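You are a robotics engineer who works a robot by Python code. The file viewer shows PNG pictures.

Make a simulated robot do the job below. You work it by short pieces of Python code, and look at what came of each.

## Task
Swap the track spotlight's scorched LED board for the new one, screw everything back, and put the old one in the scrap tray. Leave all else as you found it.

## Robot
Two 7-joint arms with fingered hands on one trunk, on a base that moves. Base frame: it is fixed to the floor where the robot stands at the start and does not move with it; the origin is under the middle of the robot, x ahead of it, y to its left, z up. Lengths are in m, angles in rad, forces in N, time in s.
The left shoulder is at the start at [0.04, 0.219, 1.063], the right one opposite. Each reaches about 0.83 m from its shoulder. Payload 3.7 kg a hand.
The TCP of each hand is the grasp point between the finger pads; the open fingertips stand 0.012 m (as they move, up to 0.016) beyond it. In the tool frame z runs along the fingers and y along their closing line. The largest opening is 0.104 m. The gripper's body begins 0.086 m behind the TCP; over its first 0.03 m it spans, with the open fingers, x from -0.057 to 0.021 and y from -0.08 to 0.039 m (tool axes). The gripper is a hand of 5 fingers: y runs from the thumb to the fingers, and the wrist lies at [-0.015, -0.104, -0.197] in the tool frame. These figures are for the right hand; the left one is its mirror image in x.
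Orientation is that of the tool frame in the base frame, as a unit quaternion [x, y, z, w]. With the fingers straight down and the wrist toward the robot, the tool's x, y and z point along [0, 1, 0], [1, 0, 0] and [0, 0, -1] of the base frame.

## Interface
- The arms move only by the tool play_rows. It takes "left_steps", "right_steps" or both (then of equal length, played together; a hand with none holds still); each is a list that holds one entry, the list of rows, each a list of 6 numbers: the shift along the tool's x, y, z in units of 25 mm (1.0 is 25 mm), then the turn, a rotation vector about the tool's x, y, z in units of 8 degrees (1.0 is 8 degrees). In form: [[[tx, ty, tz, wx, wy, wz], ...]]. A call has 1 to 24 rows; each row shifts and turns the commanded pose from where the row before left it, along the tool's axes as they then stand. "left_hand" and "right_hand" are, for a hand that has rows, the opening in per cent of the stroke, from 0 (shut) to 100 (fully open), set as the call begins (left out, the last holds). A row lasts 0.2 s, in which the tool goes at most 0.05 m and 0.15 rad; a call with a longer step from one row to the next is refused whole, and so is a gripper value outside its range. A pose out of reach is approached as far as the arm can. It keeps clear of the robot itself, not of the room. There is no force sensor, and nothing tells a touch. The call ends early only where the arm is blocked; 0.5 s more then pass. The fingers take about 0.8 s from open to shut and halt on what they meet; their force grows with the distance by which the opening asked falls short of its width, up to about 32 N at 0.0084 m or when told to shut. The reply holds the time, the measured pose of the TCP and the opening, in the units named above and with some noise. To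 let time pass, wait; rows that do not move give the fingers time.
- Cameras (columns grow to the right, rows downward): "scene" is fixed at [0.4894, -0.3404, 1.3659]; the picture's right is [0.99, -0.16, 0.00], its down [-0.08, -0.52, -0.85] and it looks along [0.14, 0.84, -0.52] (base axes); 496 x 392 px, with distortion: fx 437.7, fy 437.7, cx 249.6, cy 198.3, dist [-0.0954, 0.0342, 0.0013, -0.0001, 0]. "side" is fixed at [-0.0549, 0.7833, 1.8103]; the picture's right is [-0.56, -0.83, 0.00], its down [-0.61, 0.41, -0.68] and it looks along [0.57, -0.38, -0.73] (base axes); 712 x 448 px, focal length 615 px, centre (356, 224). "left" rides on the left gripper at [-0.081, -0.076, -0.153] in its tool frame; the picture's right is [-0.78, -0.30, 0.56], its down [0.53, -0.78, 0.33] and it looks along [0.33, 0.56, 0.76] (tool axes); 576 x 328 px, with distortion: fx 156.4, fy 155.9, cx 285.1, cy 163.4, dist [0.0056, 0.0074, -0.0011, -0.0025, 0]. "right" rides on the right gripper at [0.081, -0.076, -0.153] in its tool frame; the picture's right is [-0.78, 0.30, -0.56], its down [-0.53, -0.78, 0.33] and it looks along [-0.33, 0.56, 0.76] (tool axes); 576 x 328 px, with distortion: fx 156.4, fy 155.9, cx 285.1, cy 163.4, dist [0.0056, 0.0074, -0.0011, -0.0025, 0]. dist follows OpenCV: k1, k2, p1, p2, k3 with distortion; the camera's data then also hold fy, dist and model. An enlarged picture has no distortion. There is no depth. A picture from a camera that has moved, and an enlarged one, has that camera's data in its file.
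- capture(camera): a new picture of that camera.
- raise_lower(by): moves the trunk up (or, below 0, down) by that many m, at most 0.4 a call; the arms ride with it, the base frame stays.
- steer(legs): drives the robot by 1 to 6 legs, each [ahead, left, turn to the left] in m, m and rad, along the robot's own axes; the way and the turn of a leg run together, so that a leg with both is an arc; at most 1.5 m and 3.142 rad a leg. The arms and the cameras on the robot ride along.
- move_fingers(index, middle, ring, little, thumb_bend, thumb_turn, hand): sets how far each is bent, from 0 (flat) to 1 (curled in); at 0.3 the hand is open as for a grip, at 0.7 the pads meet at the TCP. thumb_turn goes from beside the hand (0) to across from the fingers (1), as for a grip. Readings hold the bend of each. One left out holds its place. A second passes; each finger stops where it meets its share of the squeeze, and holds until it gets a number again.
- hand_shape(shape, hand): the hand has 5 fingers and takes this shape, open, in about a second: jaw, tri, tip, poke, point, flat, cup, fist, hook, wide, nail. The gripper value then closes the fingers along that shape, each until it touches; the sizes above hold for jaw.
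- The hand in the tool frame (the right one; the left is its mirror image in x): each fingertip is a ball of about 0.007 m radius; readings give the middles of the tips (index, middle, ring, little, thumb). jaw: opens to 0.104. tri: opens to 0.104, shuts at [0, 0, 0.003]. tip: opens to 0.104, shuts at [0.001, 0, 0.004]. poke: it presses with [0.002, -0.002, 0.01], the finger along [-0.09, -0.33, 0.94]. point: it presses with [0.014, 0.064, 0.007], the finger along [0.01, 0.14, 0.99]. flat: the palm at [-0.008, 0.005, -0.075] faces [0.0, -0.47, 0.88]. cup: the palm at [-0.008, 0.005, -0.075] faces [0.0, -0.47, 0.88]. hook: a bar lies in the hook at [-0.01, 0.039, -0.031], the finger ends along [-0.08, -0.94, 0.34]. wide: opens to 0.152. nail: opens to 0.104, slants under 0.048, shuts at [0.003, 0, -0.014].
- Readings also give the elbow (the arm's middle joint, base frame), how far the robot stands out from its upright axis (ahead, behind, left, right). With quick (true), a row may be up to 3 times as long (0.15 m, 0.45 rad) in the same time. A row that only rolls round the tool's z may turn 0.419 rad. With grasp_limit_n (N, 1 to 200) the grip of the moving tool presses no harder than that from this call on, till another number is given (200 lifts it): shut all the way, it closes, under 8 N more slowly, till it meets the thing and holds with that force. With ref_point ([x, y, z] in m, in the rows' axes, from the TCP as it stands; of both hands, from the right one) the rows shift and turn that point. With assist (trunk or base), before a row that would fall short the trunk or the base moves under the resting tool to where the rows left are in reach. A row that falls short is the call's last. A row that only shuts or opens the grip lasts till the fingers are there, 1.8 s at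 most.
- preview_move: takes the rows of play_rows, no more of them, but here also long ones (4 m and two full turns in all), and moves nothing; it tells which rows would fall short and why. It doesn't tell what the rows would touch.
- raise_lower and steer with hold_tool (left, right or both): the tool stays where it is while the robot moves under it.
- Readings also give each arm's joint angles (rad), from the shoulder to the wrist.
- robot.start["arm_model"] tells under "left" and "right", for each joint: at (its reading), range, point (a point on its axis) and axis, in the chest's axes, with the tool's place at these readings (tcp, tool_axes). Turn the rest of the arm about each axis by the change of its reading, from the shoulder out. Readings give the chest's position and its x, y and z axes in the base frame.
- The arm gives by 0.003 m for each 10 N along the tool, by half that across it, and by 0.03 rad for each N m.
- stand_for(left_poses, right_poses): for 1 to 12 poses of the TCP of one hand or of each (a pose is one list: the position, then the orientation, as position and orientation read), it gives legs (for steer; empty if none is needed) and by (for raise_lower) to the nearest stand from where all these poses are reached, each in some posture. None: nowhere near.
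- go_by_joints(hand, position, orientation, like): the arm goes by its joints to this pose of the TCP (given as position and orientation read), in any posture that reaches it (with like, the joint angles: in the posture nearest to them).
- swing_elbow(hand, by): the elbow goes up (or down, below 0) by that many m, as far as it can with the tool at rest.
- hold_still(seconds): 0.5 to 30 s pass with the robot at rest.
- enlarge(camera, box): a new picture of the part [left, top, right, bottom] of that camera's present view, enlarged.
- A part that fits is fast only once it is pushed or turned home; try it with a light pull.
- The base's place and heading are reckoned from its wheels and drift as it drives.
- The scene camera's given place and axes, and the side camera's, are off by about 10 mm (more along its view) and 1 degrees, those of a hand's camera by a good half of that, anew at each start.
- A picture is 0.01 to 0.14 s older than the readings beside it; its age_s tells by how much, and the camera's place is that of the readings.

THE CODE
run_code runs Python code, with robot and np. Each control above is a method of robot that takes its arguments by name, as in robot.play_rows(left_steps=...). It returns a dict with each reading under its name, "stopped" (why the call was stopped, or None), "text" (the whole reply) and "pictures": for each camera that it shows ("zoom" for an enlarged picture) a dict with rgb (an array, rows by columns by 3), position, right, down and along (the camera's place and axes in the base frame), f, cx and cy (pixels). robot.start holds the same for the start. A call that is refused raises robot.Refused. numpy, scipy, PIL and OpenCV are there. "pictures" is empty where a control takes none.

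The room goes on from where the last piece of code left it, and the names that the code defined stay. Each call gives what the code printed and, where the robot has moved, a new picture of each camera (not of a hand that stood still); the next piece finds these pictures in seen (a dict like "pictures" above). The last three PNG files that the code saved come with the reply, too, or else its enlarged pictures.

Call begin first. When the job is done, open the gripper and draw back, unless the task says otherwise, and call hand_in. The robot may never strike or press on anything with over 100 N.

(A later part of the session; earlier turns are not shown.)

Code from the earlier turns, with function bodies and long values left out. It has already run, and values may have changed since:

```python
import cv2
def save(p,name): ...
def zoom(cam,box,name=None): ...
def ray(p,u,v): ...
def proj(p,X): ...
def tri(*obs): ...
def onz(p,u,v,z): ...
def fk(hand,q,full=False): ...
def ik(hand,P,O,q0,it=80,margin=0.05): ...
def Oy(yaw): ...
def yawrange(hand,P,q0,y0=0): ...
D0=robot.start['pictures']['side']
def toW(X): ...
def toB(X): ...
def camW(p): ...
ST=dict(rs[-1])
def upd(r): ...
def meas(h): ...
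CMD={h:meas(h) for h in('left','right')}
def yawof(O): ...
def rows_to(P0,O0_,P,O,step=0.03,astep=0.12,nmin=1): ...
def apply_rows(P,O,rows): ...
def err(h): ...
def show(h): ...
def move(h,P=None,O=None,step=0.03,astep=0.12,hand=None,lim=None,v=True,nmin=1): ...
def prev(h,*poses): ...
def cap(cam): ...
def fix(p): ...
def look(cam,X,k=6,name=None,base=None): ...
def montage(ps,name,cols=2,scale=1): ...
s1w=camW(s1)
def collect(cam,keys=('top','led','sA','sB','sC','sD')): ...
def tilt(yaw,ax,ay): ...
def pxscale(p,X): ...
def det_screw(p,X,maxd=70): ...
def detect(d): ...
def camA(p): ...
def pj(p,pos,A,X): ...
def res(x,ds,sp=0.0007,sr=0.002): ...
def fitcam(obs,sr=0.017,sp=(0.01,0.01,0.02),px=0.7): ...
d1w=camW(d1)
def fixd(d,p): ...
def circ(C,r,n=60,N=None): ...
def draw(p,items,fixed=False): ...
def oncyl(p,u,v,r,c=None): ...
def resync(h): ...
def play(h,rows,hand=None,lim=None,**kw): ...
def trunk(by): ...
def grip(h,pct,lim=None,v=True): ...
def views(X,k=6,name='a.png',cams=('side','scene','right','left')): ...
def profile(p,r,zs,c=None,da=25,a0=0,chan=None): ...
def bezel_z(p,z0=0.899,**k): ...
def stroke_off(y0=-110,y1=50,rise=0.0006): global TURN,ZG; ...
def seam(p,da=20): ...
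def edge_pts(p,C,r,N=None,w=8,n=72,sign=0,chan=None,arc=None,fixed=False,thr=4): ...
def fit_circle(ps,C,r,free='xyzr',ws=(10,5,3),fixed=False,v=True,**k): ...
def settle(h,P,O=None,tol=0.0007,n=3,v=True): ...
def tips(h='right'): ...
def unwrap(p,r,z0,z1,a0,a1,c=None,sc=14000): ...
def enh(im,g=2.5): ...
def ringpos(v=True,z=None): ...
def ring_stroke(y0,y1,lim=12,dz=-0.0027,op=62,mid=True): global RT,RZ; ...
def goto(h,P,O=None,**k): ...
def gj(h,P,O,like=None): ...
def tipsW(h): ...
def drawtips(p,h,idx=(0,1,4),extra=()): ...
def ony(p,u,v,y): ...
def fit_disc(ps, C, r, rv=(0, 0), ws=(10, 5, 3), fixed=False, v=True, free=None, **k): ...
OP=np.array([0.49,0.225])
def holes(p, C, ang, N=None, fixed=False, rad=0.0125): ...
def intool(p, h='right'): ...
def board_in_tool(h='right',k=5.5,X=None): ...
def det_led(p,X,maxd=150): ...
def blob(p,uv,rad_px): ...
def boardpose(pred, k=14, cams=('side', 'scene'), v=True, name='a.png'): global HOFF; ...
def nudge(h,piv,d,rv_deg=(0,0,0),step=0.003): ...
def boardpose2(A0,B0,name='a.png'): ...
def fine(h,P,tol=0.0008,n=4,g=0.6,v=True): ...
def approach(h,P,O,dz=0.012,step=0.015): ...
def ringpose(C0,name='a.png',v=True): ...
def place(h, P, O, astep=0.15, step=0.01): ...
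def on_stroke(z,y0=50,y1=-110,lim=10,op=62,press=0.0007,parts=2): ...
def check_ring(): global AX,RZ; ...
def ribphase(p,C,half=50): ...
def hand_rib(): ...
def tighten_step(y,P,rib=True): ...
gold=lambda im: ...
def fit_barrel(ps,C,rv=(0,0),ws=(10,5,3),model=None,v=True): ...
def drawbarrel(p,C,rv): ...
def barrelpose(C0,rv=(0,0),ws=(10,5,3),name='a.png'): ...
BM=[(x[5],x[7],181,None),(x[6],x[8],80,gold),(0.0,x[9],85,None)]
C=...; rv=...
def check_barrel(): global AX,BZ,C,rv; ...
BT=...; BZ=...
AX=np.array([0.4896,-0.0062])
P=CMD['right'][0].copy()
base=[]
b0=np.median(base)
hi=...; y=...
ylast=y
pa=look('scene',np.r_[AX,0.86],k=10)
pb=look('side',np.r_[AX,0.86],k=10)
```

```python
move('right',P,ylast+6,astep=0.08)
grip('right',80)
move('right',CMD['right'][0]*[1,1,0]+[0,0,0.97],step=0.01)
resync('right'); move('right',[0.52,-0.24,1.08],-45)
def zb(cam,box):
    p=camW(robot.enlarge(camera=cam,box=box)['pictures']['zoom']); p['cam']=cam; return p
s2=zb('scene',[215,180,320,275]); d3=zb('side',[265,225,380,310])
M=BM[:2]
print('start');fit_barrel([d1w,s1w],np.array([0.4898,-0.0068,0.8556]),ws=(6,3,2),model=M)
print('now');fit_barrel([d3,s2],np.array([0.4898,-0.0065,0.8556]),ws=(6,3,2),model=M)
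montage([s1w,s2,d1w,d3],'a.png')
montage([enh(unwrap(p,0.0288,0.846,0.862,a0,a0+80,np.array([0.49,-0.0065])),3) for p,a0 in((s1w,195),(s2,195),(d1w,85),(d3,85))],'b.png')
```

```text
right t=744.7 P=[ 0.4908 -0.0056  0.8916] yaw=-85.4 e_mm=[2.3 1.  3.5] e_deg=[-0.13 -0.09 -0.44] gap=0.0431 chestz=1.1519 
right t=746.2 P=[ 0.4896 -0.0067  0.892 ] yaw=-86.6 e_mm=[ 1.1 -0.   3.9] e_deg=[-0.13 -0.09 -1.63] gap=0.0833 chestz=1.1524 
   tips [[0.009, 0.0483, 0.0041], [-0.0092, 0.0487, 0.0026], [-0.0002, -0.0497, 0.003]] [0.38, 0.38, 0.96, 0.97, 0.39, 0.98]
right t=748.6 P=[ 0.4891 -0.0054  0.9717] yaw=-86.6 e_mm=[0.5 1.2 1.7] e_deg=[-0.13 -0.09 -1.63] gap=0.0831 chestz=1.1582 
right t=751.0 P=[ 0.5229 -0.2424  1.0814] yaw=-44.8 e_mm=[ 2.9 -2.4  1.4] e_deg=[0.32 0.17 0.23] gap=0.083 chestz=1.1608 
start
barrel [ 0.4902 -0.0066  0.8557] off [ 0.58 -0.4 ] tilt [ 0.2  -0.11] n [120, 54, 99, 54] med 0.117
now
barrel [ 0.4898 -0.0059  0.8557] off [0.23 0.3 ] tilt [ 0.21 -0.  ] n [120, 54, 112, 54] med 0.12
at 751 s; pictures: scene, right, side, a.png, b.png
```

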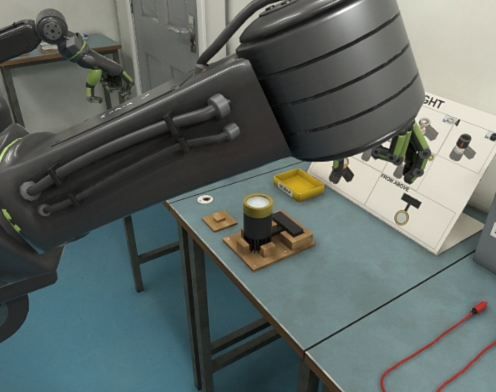

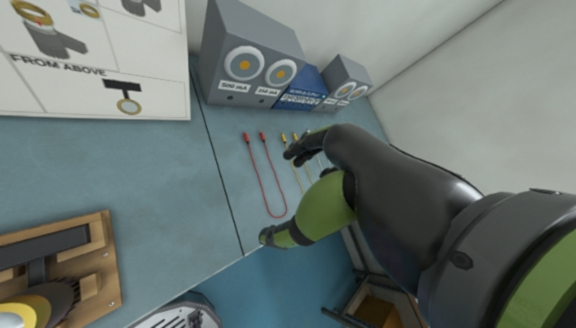

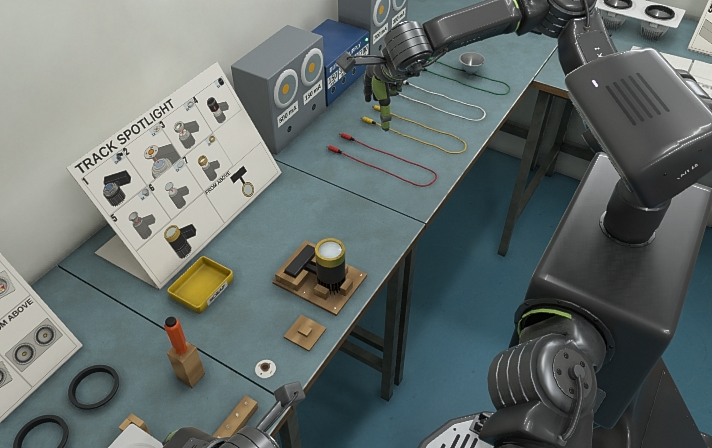

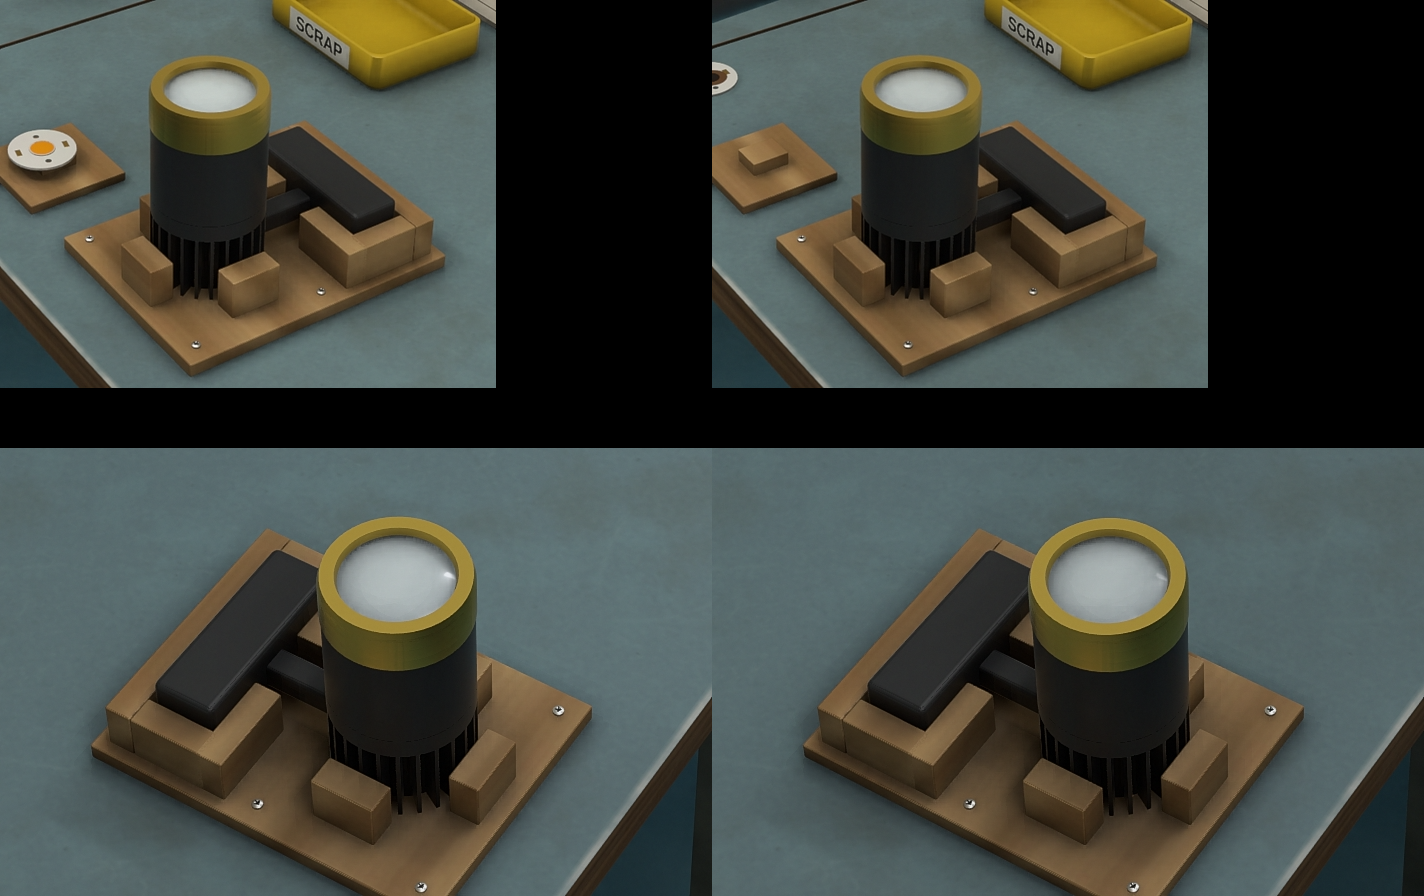

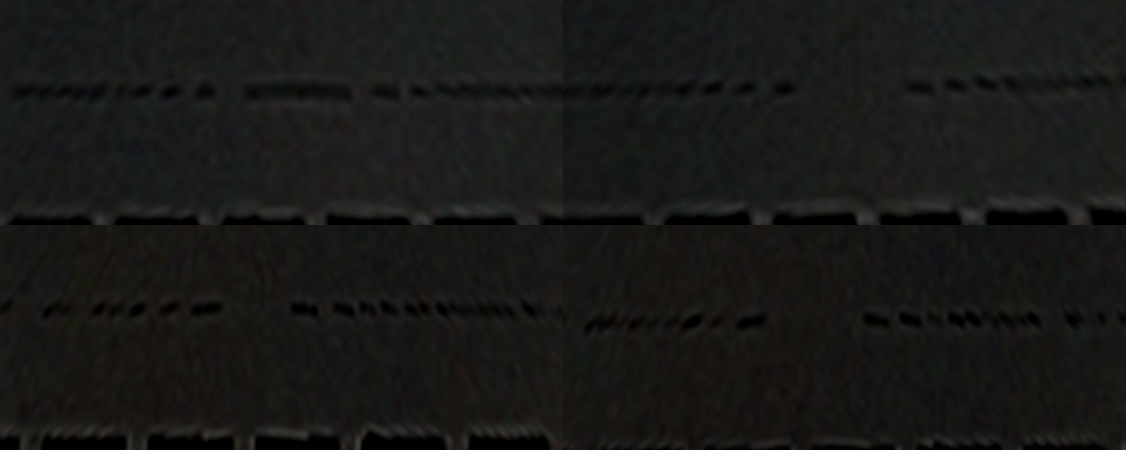

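```python
move('left',[0.37,0.50,1.02],0)
Vo=views(np.r_[OP,0.804],14,name='a.png',cams=('side','scene'))
Co,_=fit_circle([Vo['side'],Vo['scene']],np.r_[OP+[-0.001,-0.004],0.8046],0.019,free='xyz',ws=(25,12,5,3),sign=-1)
Vt=views(np.array([0.72,0.135,0.81]),6,name='b.png',cams=('side','scene'))
montage([draw(Vo[c],[circ(Co,0.019)]) for c in Vo],'a.png')
```

```text
left t=751.8 P=[0.371  0.5021 1.0179] yaw=-0.1 e_mm=[ 1.   2.1 -2.1] e_deg=[-0.25 -0.03 -0.07] gap=0.0442 chestz=1.1608 
circle [0.4899 0.221  0.8052] 0.019 n [72, 72] med mm 0.073
at 752 s; pictures: scene, left, side, b.png, a.png
```

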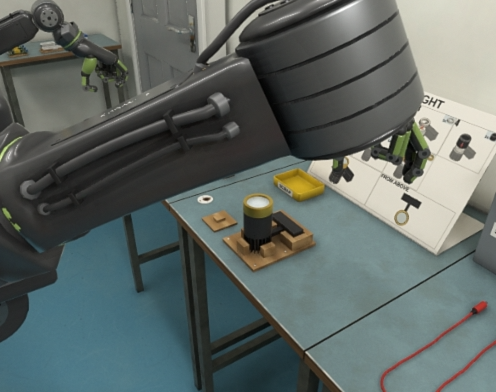

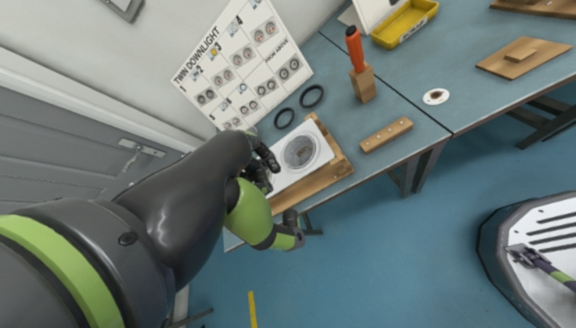

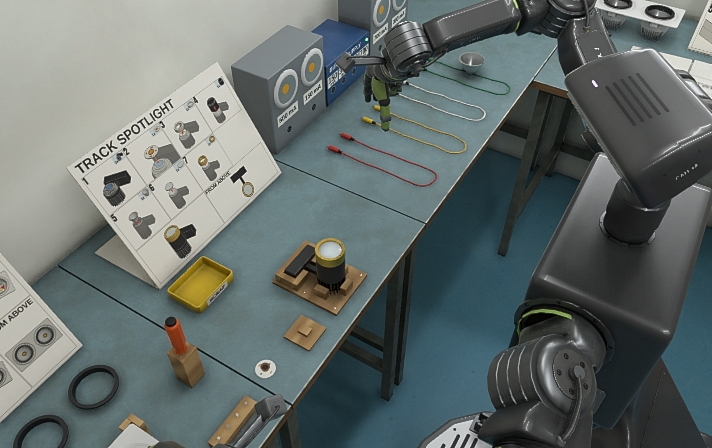

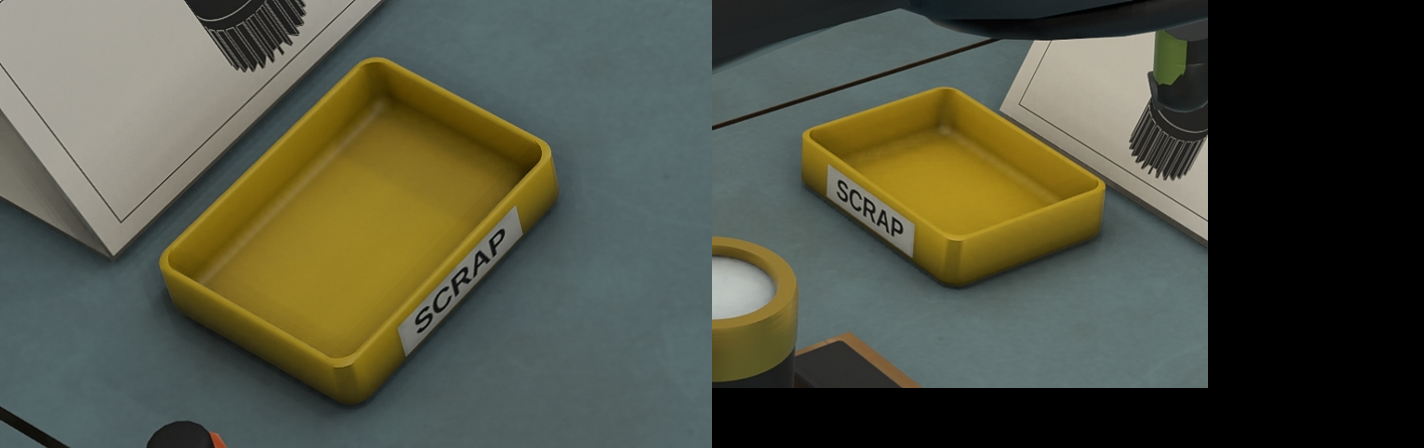

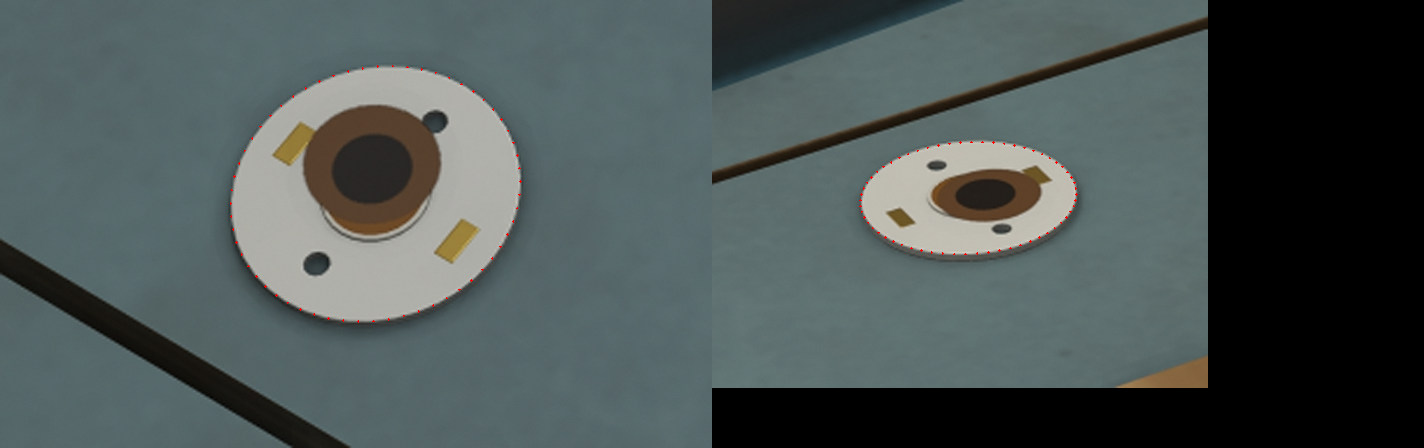

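```python
sd,sc=fix(Vt['side']),fix(Vt['scene'])
TC=[tri((sd,*a),(sc,b[0]-712,b[1])) for a,b in[((548,145),(955,239)),((372,59),(1104,184)),((162,262),(947,89)),((345,366),(804,133))]]
for t in TC: print(t)
print('card corner',tri((sd,113,259),(sc,999-712,110)))
TCn=np.mean([t[0] for t in TC],0); print(TCn)
resync('left')
for y in(-60,-45,0,45,60,90):
    print(y); prev('left',([0.49,0.22,0.92],0),(np.r_[TCn[:2],0.90],y),(np.r_[TCn[:2],0.80],y))
```

```text
(array([0.6742, 0.0845, 0.829 ]), [0.0007625272553119834, 0.0007625272553119204])
(array([0.753 , 0.085 , 0.8289]), [0.0007034330540490511, 0.0007034330540488607])
(array([0.7535, 0.189 , 0.8284]), [1.1627760142545731e-05, 1.1627760142656513e-05])
(array([0.6742, 0.1897, 0.8286]), [0.0008141294348252972, 0.0008141294348254609])
card corner (array([0.7833, 0.1875, 0.8093]), [0.0007881094641572676, 0.0007881094641576368])
[0.7137 0.1371 0.8287]
-60
6 left hand would fall short: row 5, 6 (row 5: the arm is stretched; short by 0.014 m and 0.07 rad; no clear posture reaches the last pose from here; it does with the base 0.1 m ahead and 0.0 to the left; with assist the robot looks for a place from which the rows are in reach)
left fingertips at the last pose, as now bent (base frame): [[0.784, 0.592, 0.813], [0.762, 0.619, 0.847], [0.769, 0.634, 0.854], [0.774, 0.644, 0.861], [0.735, 0.626, 0.815]]
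-45
6 left hand would fall short: row 6 (row 6: the arm is stretched; short by 0.067 m and 0.0 rad; the last pose is in reach with the trunk moved by -0.1 m; with assist the robot looks for a place from which the rows are in reach)
left fingertips at the last pose, as now bent (base frame): [[0.788, 0.599, 0.813], [0.759, 0.62, 0.847], [0.762, 0.636, 0.854], [0.765, 0.646, 0.861], [0.731, 0.619, 0.815]]
0
5 every row is in reach
left fingertips at the last pose, as now bent (base frame): [[0.788, 0.621, 0.814], [0.753, 0.616, 0.848], [0.743, 0.629, 0.855], [0.738, 0.639, 0.862], [0.733, 0.596, 0.815]]
45
6 left hand would fall short: row 6 (row 6: the arm is stretched; short by 0.036 m and 0.0 rad; the last pose is in reach with the trunk moved by -0.05 m; with assist the robot looks for a place from which the rows are in reach)
left fingertips at the last pose, as now bent (base frame): [[0.771, 0.638, 0.813], [0.75, 0.609, 0.847], [0.734, 0.612, 0.854], [0.723, 0.615, 0.862], [0.751, 0.581, 0.814]]
60
6 left hand would fall short: row 5, 6 (row 5: the arm is stretched; short by 0.011 m and 0.035 rad; no clear posture reaches the last pose from here; it does with the base 0.1 m ahead and 0.0 to the left; it does with the tool turned by [-0.052, -0.524, 0.0] rad about the base axes; with assist the robot looks for a place from which the rows are in reach)
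left fingertips at the last pose, as now bent (base frame): [[0.764, 0.64, 0.813], [0.751, 0.607, 0.847], [0.734, 0.605, 0.854], [0.723, 0.605, 0.862], [0.758, 0.58, 0.814]]
90
8 left hand would fall short: row 7, 8 (row 7: the arm is stretched; short by 0.043 m and 0.279 rad; no clear posture reaches the last pose from here; it does with the base 0.2 m ahead and 0.0 to the left; with assist the robot looks for a place from which the rows are in reach)
left fingertips at the last pose, as now bent (base frame): [[0.748, 0.637, 0.814], [0.753, 0.602, 0.848], [0.74, 0.593, 0.855], [0.731, 0.587, 0.862], [0.774, 0.583, 0.815]]
at 752 s; pictures: scene, side
```

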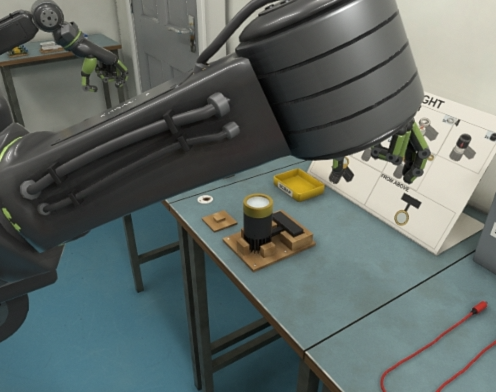

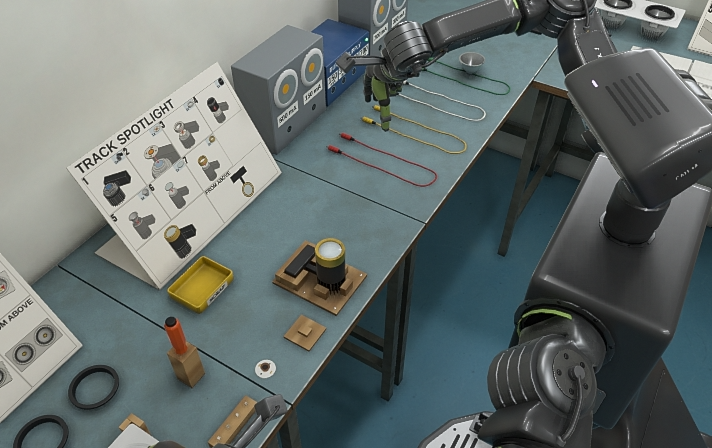

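```python
move('left',[0.47,0.24,1.05],0)
trunk(-0.10)
PO=np.r_[Co[:2]+[0.0003,0.0018],0.7931]
move('left',PO+[0,0,0.06],0,hand=45,lim=5)
approach('left',PO+[0,0,0.003],0,dz=0.012,step=0.01)
print(tipsW('left')[[0,4]],Co)
pa=look('scene',Co,k=14); pb=look('left',Co,k=5); montage([drawtips(pa,'left',(0,4)),pb],'a.png',scale=1.3)
```

```text
left t=754.8 P=[0.4684 0.2419 1.0479] yaw=0.0 e_mm=[-1.6  1.9 -2.1] e_deg=[ 0.16 -0.04  0.02] gap=0.0442 chestz=1.1619 
left t=756.6 P=[0.4693 0.2411 0.9484] yaw=0.0 e_mm=[-0.7  1.1 -1.6] e_deg=[ 0.22 -0.13  0.02] gap=0.0442 chestz=1.0603 
right t=756.6 P=[ 0.5232 -0.2428  0.982 ] yaw=-45.0 e_mm=[ 3.2 -2.8  2. ] e_deg=[ 0.23  0.04 -0.03] gap=0.083 chestz=1.0603 
left t=757.8 P=[0.4895 0.2237 0.8492] yaw=-0.1 e_mm=[-0.7  1.  -3.9] e_deg=[ 0.1   0.06 -0.07] gap=0.0464 chestz=1.0602 
fine left [0.4901 0.222  0.7964] [-0.1 -0.8  0.3]
[[0.5206 0.2211 0.8105]
 [0.4597 0.2208 0.8117]] [0.4899 0.221  0.8052]
at 760 s; pictures: scene, right, left, side, a.png
```

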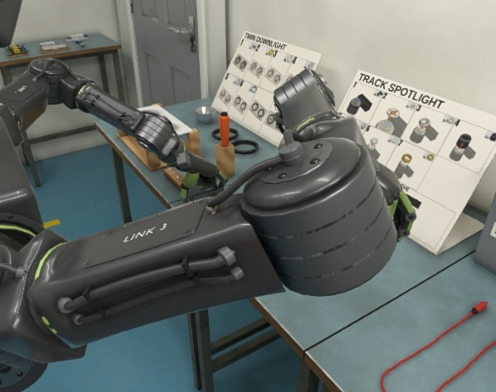

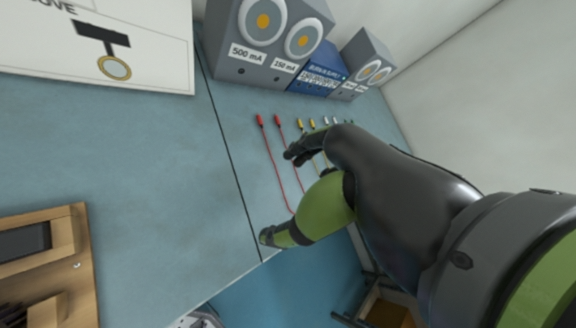

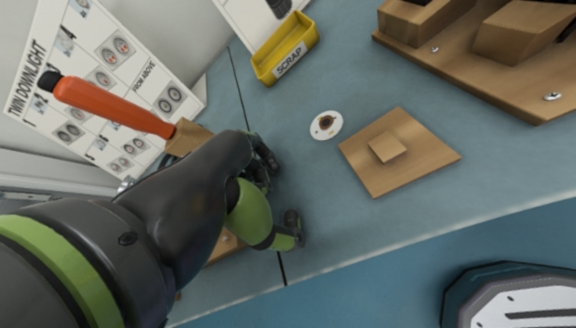

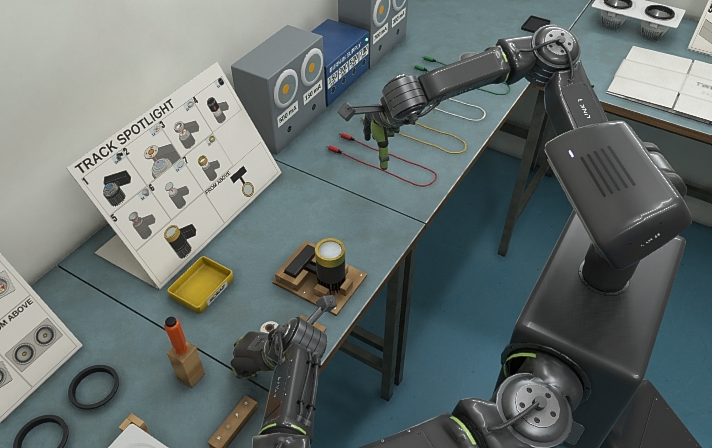

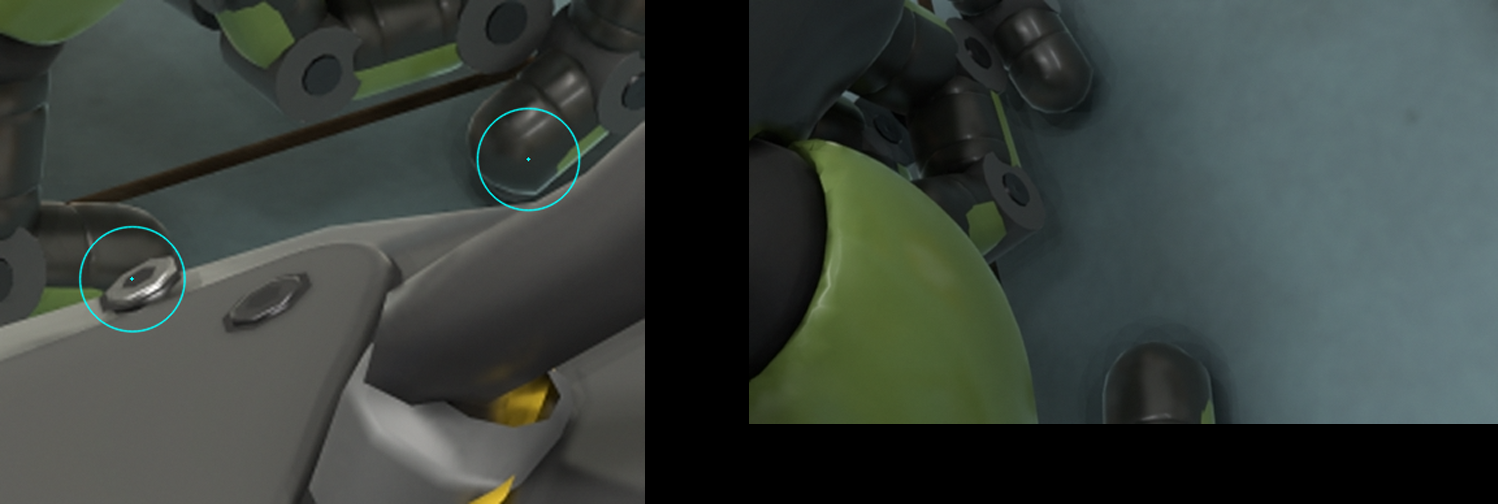

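```python
print(ST['left_joint angles'],ST['left_fingertips'])
move('left',CMD['left'][0]+[0,0,0.02],step=0.005)
move('left',CMD['left'][0]+[0,0,0.10],step=0.015)
move('left',[0.38,0.46,1.02],0,step=0.02)
move('right',[0.52,-0.24,1.12],-45,step=0.02)
X=onz(fix(cap('side')),268,327,0.805); print(X)
Vo=views(X,7,name='a.png',cams=('side','scene'))
D1=cap('side'); S1=cap('scene')
df=np.abs(np.asarray(D1['rgb']).astype(float)-np.asarray(D0['rgb']).astype(float)).mean(2)
montage([np.dstack([np.clip(df*4,0,255)]*3)],'b.png',cols=1)
```

```text
[1.717, 0.993, -1.979, 2.068, 0.843, -1.042, 1.337] [[-0.0008, 0.0305, -0.0141], [0.0084, -0.0046, -0.0483], [0.0251, -0.0068, -0.0547], [0.0367, -0.0079, -0.0617], [-0.0012, -0.0304, -0.0153]]
left t=761.6 P=[0.4892 0.2229 0.8167] yaw=-0.1 e_mm=[-2.3  1.4 -1.1] e_deg=[ 0.1   0.06 -0.07] gap=0.0464 chestz=1.0648 
left t=763.3 P=[0.4895 0.2239 0.9177] yaw=-0.1 e_mm=[-2.   2.5 -0.1] e_deg=[ 0.16 -0.04 -0.07] gap=0.0464 chestz=1.061 
left t=767.1 P=[0.3804 0.4625 1.0186] yaw=-0.1 e_mm=[ 0.4  2.5 -1.4] e_deg=[ 0.06 -0.1  -0.07] gap=0.0464 chestz=1.0592 
right t=769.1 P=[ 0.5234 -0.2434  1.1207] yaw=-44.9 e_mm=[ 3.4 -3.4  0.7] e_deg=[0.21 0.15 0.07] gap=0.083 chestz=1.0592 
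[0.5408 0.1446 0.805 ]
at 769 s; pictures: scene, right, left, side, a.png, b.png
```

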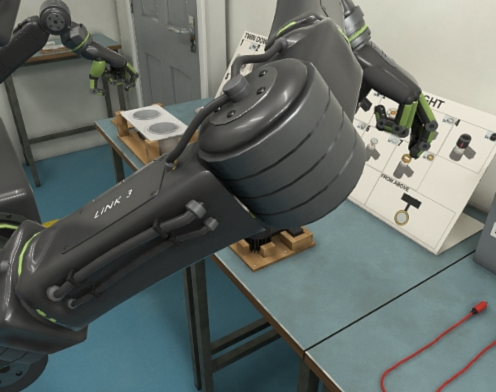

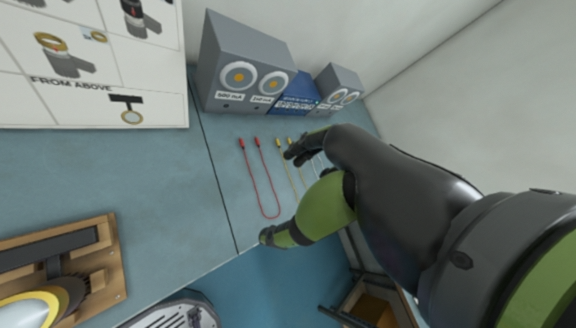

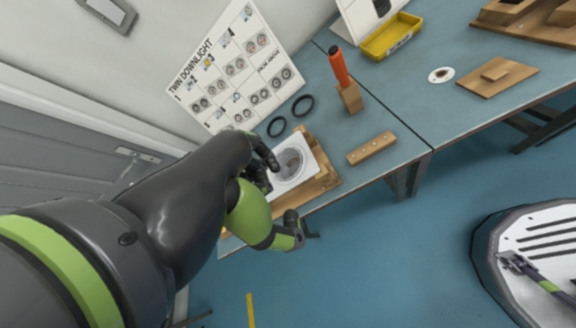

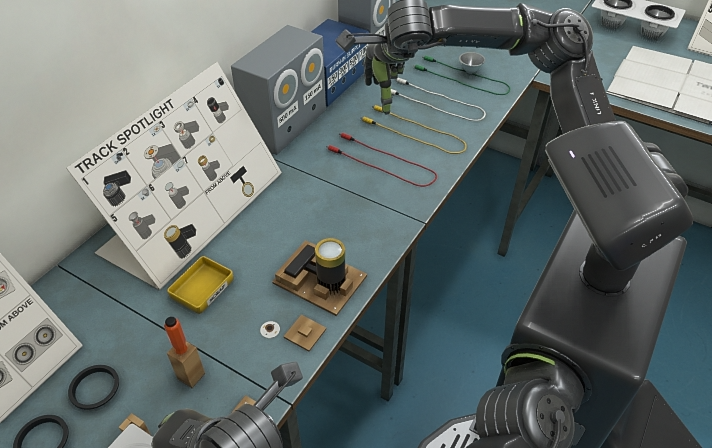

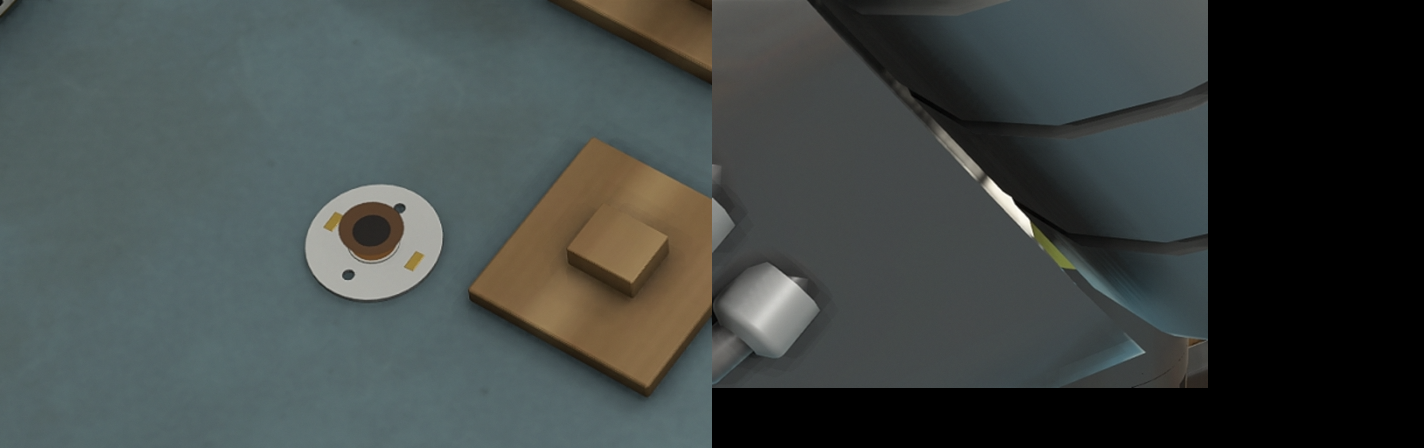

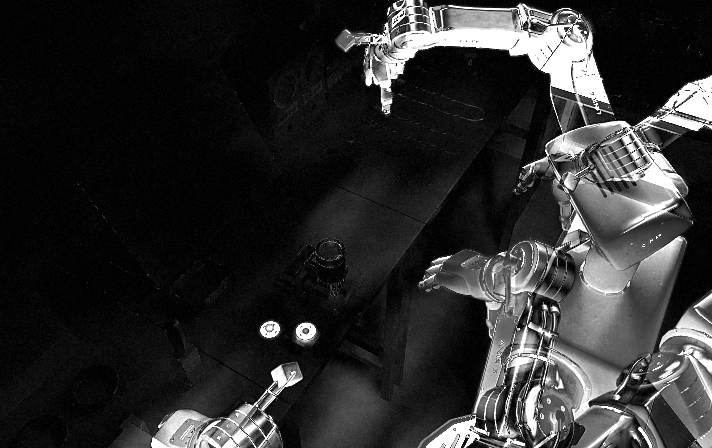

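```python
X=onz(fix(Vo['side']),374,242,0.8050)
Co,_=fit_circle([Vo['side']],X,0.019,free='xy',ws=(8,4,3),sign=-1)
YO=-45; OO=Oy(YO); PO=np.r_[Co[:2],0.7931]-OO@np.array([-0.0018,-0.0003,0])
resync('left')
r=prev('left',([0.48,0.22,1.0],-20),(PO+[0,0,0.1],YO),(PO,YO))
def oldboard(X,k=4.5):
    p=look('left',X,k=k); im=cv2.GaussianBlur(np.asarray(p['rgb']).astype(np.float32),(0,0),1)
    C,_=fit_circle([p],X,0.019,free='xy',ws=(16,8,4,2),sign=-1,v=False); P,O=meas('left')
    print('board',C,'in tool',O.T@(C-P)); return C,p
if 'every row' in r['text']:
    move('left',[0.48,0.22,1.0],-20,step=0.02)
    move('left',PO+[0,0,0.10],YO,step=0.015)
    C1,p1=oldboard(Co)
    move('left',PO+[0,0,0.03],YO,step=0.008)
    C2,p2=oldboard(Co)
    montage([draw(p1,[circ(C1,0.019)]),draw(p2,[circ(C2,0.019)])],'a.png')
```

```text
circle [0.5341 0.147  0.805 ] 0.019 n [72] med mm 0.01
5 every row is in reach
left fingertips at the last pose, as now bent (base frame): [[0.624, 0.534, 0.808], [0.595, 0.555, 0.842], [0.597, 0.571, 0.849], [0.6, 0.582, 0.856], [0.566, 0.555, 0.809]]
left t=772.6 P=[0.4806 0.2195 1.0013] yaw=-19.7 e_mm=[ 0.6 -0.5  1.3] e_deg=[-0.26  0.02  0.29] gap=0.0464 chestz=1.0616 
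left t=775.6 P=[0.5369 0.1488 0.8946] yaw=-44.8 e_mm=[1.3 0.7 1.5] e_deg=[-0.43 -0.19  0.23] gap=0.0464 chestz=1.0608 
board [0.5336 0.1456 0.805 ] in tool [-0.0043 -0.0008  0.0896]
left t=777.8 P=[0.5359 0.1485 0.8229] yaw=-44.8 e_mm=[ 0.4  0.3 -0.2] e_deg=[-0.34 -0.06  0.23] gap=0.0464 chestz=1.0634 
board [0.5333 0.1474 0.805 ] in tool [-0.0025 -0.0012  0.0179]
at 778 s; pictures: scene, left, side, a.png
```

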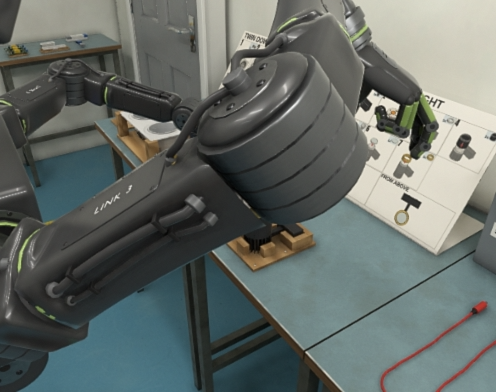

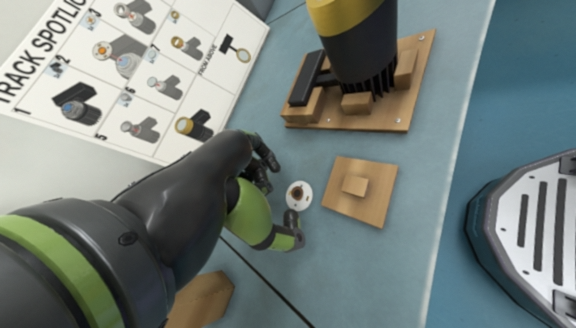

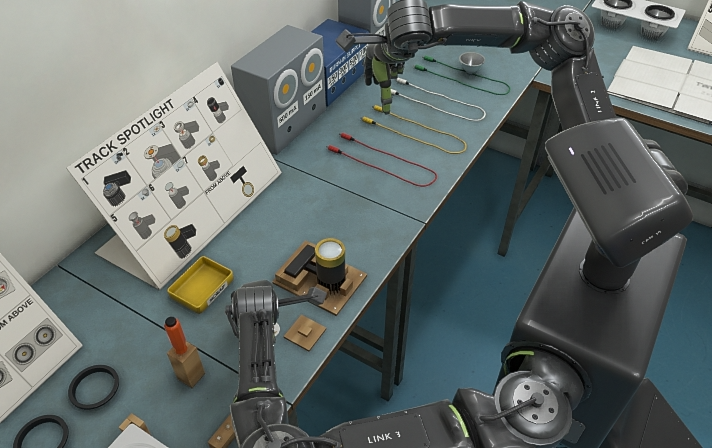

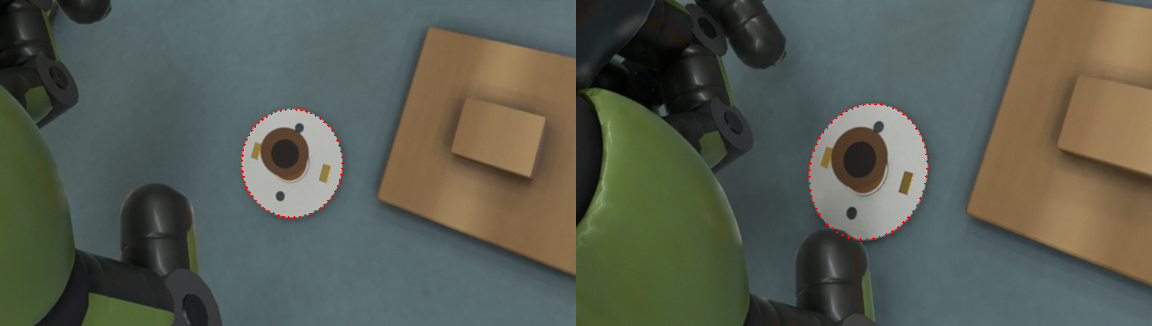

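```python
move('left',np.r_[CMD['left'][0][:2],0.80],step=0.004)
C2,p2=oldboard(Co)
e=np.r_[(Co-meas('left')[0]+OO@np.array([0.0018,0.0003,0]))[:2],0]; print(e)
if np.linalg.norm(e)<0.004:
    move('left',CMD['left'][0]+0.6*e)
    for z in(0.7965,0.794,0.7925,0.791):
        move('left',np.r_[CMD['left'][0][:2],z],step=0.0015); print(tipsW('left')[[0,4]][:,2])
    C3,p3=oldboard(Co); montage([p2,p3],'a.png',scale=1.3)
```

```text
left t=779.4 P=[0.5373 0.1484 0.8016] yaw=-44.8 e_mm=[1.8 0.3 1.6] e_deg=[-0.32 -0.17  0.23] gap=0.0464 chestz=1.0594 
board [0.534  0.1469 0.805 ] in tool [-0.0034 -0.0013 -0.0034]
[-0.0018 -0.0003  0.    ]
left t=780.0 P=[0.5367 0.1482 0.8015] yaw=-44.8 e_mm=[2.2 0.3 1.5] e_deg=[-0.34 -0.06  0.23] gap=0.0464 chestz=1.0595 
left t=780.8 P=[0.5349 0.1491 0.7972] yaw=-44.8 e_mm=[0.4 1.2 0.7] e_deg=[-0.23 -0.04  0.23] gap=0.0464 chestz=1.0595 
[0.8114 0.8124]
left t=781.5 P=[0.5361 0.1481 0.7949] yaw=-44.8 e_mm=[1.6 0.2 0.9] e_deg=[-0.23 -0.04  0.23] gap=0.0464 chestz=1.0595 
[0.8091 0.8101]
left t=781.8 P=[0.5362 0.148  0.7948] yaw=-44.8 e_mm=[1.7 0.1 2.3] e_deg=[-0.41 -0.31  0.23] gap=0.0465 chestz=1.0595 
[0.8092 0.8098]
left t=782.2 P=[0.536  0.1481 0.7947] yaw=-44.8 e_mm=[1.5 0.1 3.7] e_deg=[-0.41 -0.31  0.23] gap=0.0465 chestz=1.0595 
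[0.8091 0.8097]
board [0.5337 0.1465 0.805 ] in tool [-0.0027 -0.0004 -0.0103]
at 782 s; pictures: scene, left, side, a.png
```

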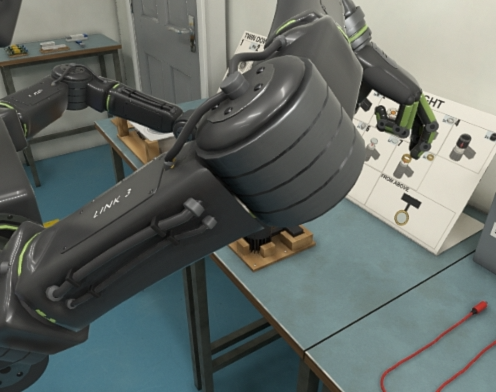

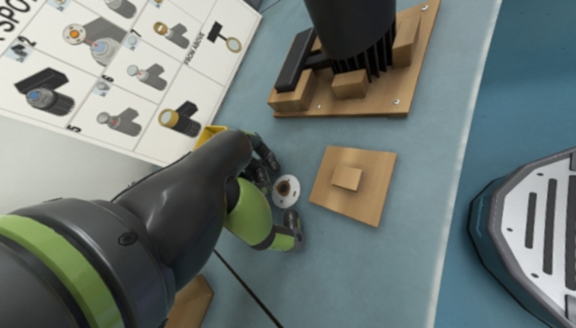

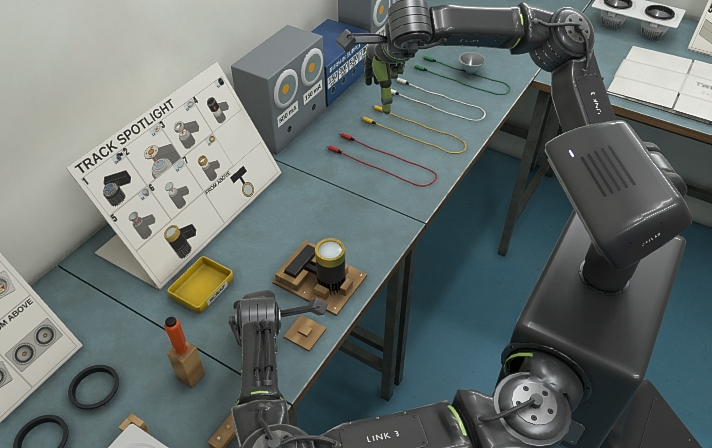

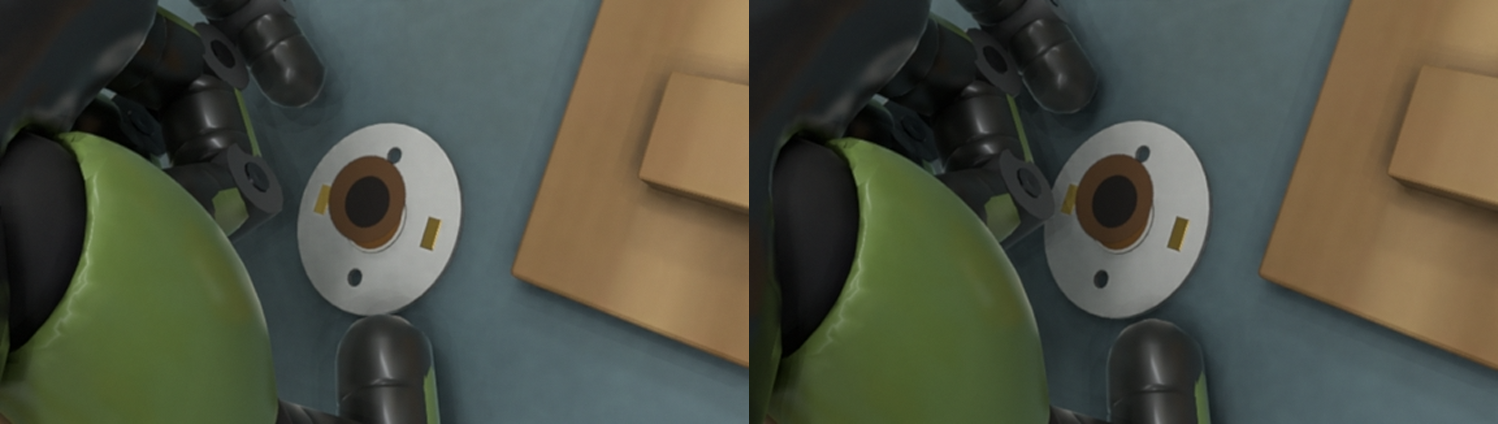

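```python
move('left',np.r_[CMD['left'][0][:2],0.7928],step=0.002)
grip('left',0,lim=5); upd(robot.hold_still(seconds=0.7)); show('left'); print(tips('left'))
pa=look('left',Co,k=4.5)
move('left',CMD['left'][0]+[0,0,0.016],step=0.008); print(tips('left'))
pb=look('left',Co+[0,0,0.014],k=4.5); montage([pa,pb],'a.png',scale=1.3)
```

```text
left t=782.9 P=[0.5361 0.1481 0.7947] yaw=-44.8 e_mm=[1.6 0.1 1.9] e_deg=[-0.34 -0.06  0.23] gap=0.0464 chestz=1.0595 
left t=783.6 P=[0.5361 0.1487 0.7944] yaw=-44.8 e_mm=[1.6 0.7 1.6] e_deg=[-0.45 -0.08  0.23] gap=0.0333 chestz=1.0595 
   tips [[-0.0022, 0.0215, -0.0141], [0.0084, -0.0046, -0.0483], [-0.0022, -0.025, -0.0144]] [0.7, 0.93, 0.95, 0.96, 0.45, 1.0]
left t=784.3 P=[0.5365 0.1478 0.794 ] yaw=-44.8 e_mm=[ 2.  -0.1  1.2] e_deg=[-0.45 -0.08  0.23] gap=0.0312 chestz=1.0595 
[[-0.0021, 0.0218, -0.0124], [0.0096, -0.0042, -0.0531], [-0.0023, -0.0249, -0.014]]
left t=785.2 P=[0.5353 0.1481 0.8082] yaw=-44.8 e_mm=[ 0.8  0.1 -0.6] e_deg=[-0.43 -0.19  0.23] gap=0.0308 chestz=1.0595 
[[-0.0021, 0.0218, -0.0124], [0.0086, -0.0038, -0.0539], [-0.0023, -0.0249, -0.014]]
at 785 s; pictures: scene, left, side, a.png
```

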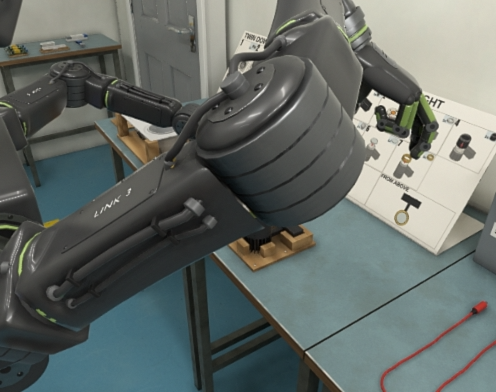

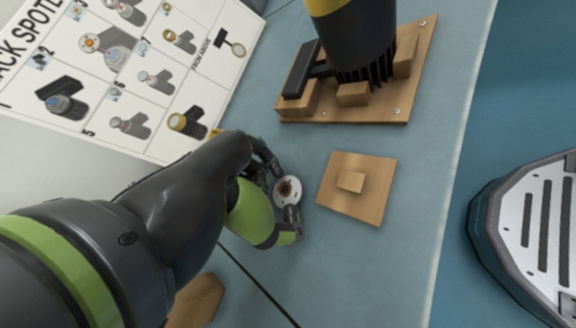

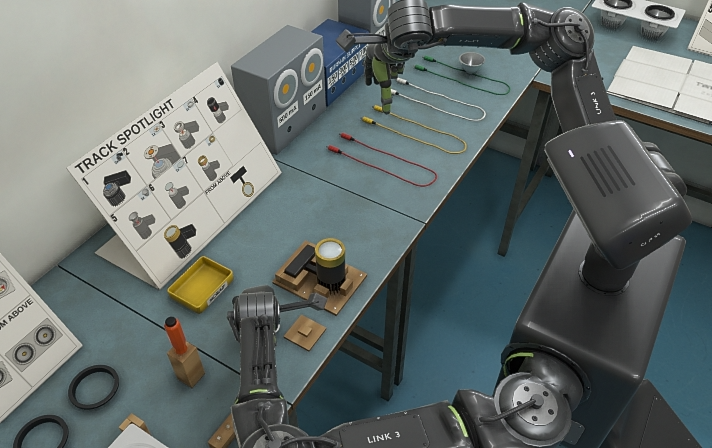

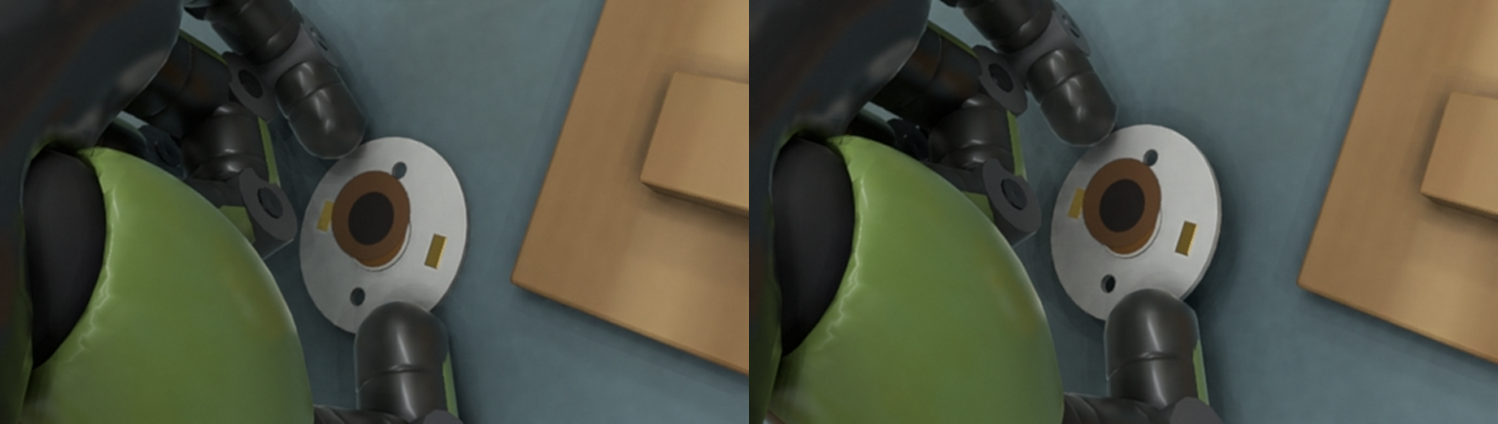

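```python
move('left',CMD['left'][0]*[1,1,0]+[0,0,0.84],step=0.008)
for YT in(53,45,35,0):
    PT=np.r_[TCn[:2],0.84]+Oy(YT)@np.array([0.002,0.004,0])
    r=prev('left',([0.62,0.14,0.84],0),(PT,YT),(PT-[0,0,0.035],YT))
    if 'every row' in r['text']: break
print(YT,PT)
move('left',[0.62,0.14,0.84],0,step=0.012,astep=0.08)
r=move('left',PT,YT,step=0.012,astep=0.08)
print(ST['left_joint angles'])
V=views(np.r_[TCn[:2],0.83],5,cams=('side','left'))
```

```text
left t=786.4 P=[0.5352 0.1483 0.8404] yaw=-44.8 e_mm=[0.7 0.4 0.4] e_deg=[-0.43 -0.19  0.23] gap=0.0309 chestz=1.0595 
7 left hand would fall short: row 7 (row 7: the arm is stretched; short by 0.022 m and 0.0 rad; no clear posture reaches the last pose from here; it does with the base 0.1 m ahead and 0.0 to the left; it does with the tool turned by [0.279, -0.436, 0.0] rad about the base axes; with assist the robot looks for a place from which the rows are in reach)
left fingertips at the last pose, as now bent (base frame): [[0.767, 0.637, 0.818], [0.751, 0.614, 0.859], [0.734, 0.615, 0.867], [0.723, 0.616, 0.872], [0.757, 0.59, 0.819]]
7 every row is in reach
left fingertips at the last pose, as now bent (base frame): [[0.77, 0.636, 0.818], [0.751, 0.615, 0.859], [0.735, 0.619, 0.867], [0.725, 0.621, 0.872], [0.754, 0.591, 0.819]]
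45 [0.7151 0.1413 0.84  ]
left t=788.8 P=[0.621  0.1402 0.8396] yaw=-0.1 e_mm=[ 1.   0.2 -0.4] e_deg=[ 0.06 -0.1  -0.07] gap=0.0309 chestz=1.0621 
left t=791.9 P=[0.7166 0.1417 0.8404] yaw=44.9 e_mm=[1.4 0.4 0.4] e_deg=[ 0.28 -0.2  -0.13] gap=0.0309 chestz=1.0606 
[1.597, -0.007, -1.843, 0.485, 1.183, -1.3, 1.384]
at 792 s; pictures: scene, left, side, a.png
```

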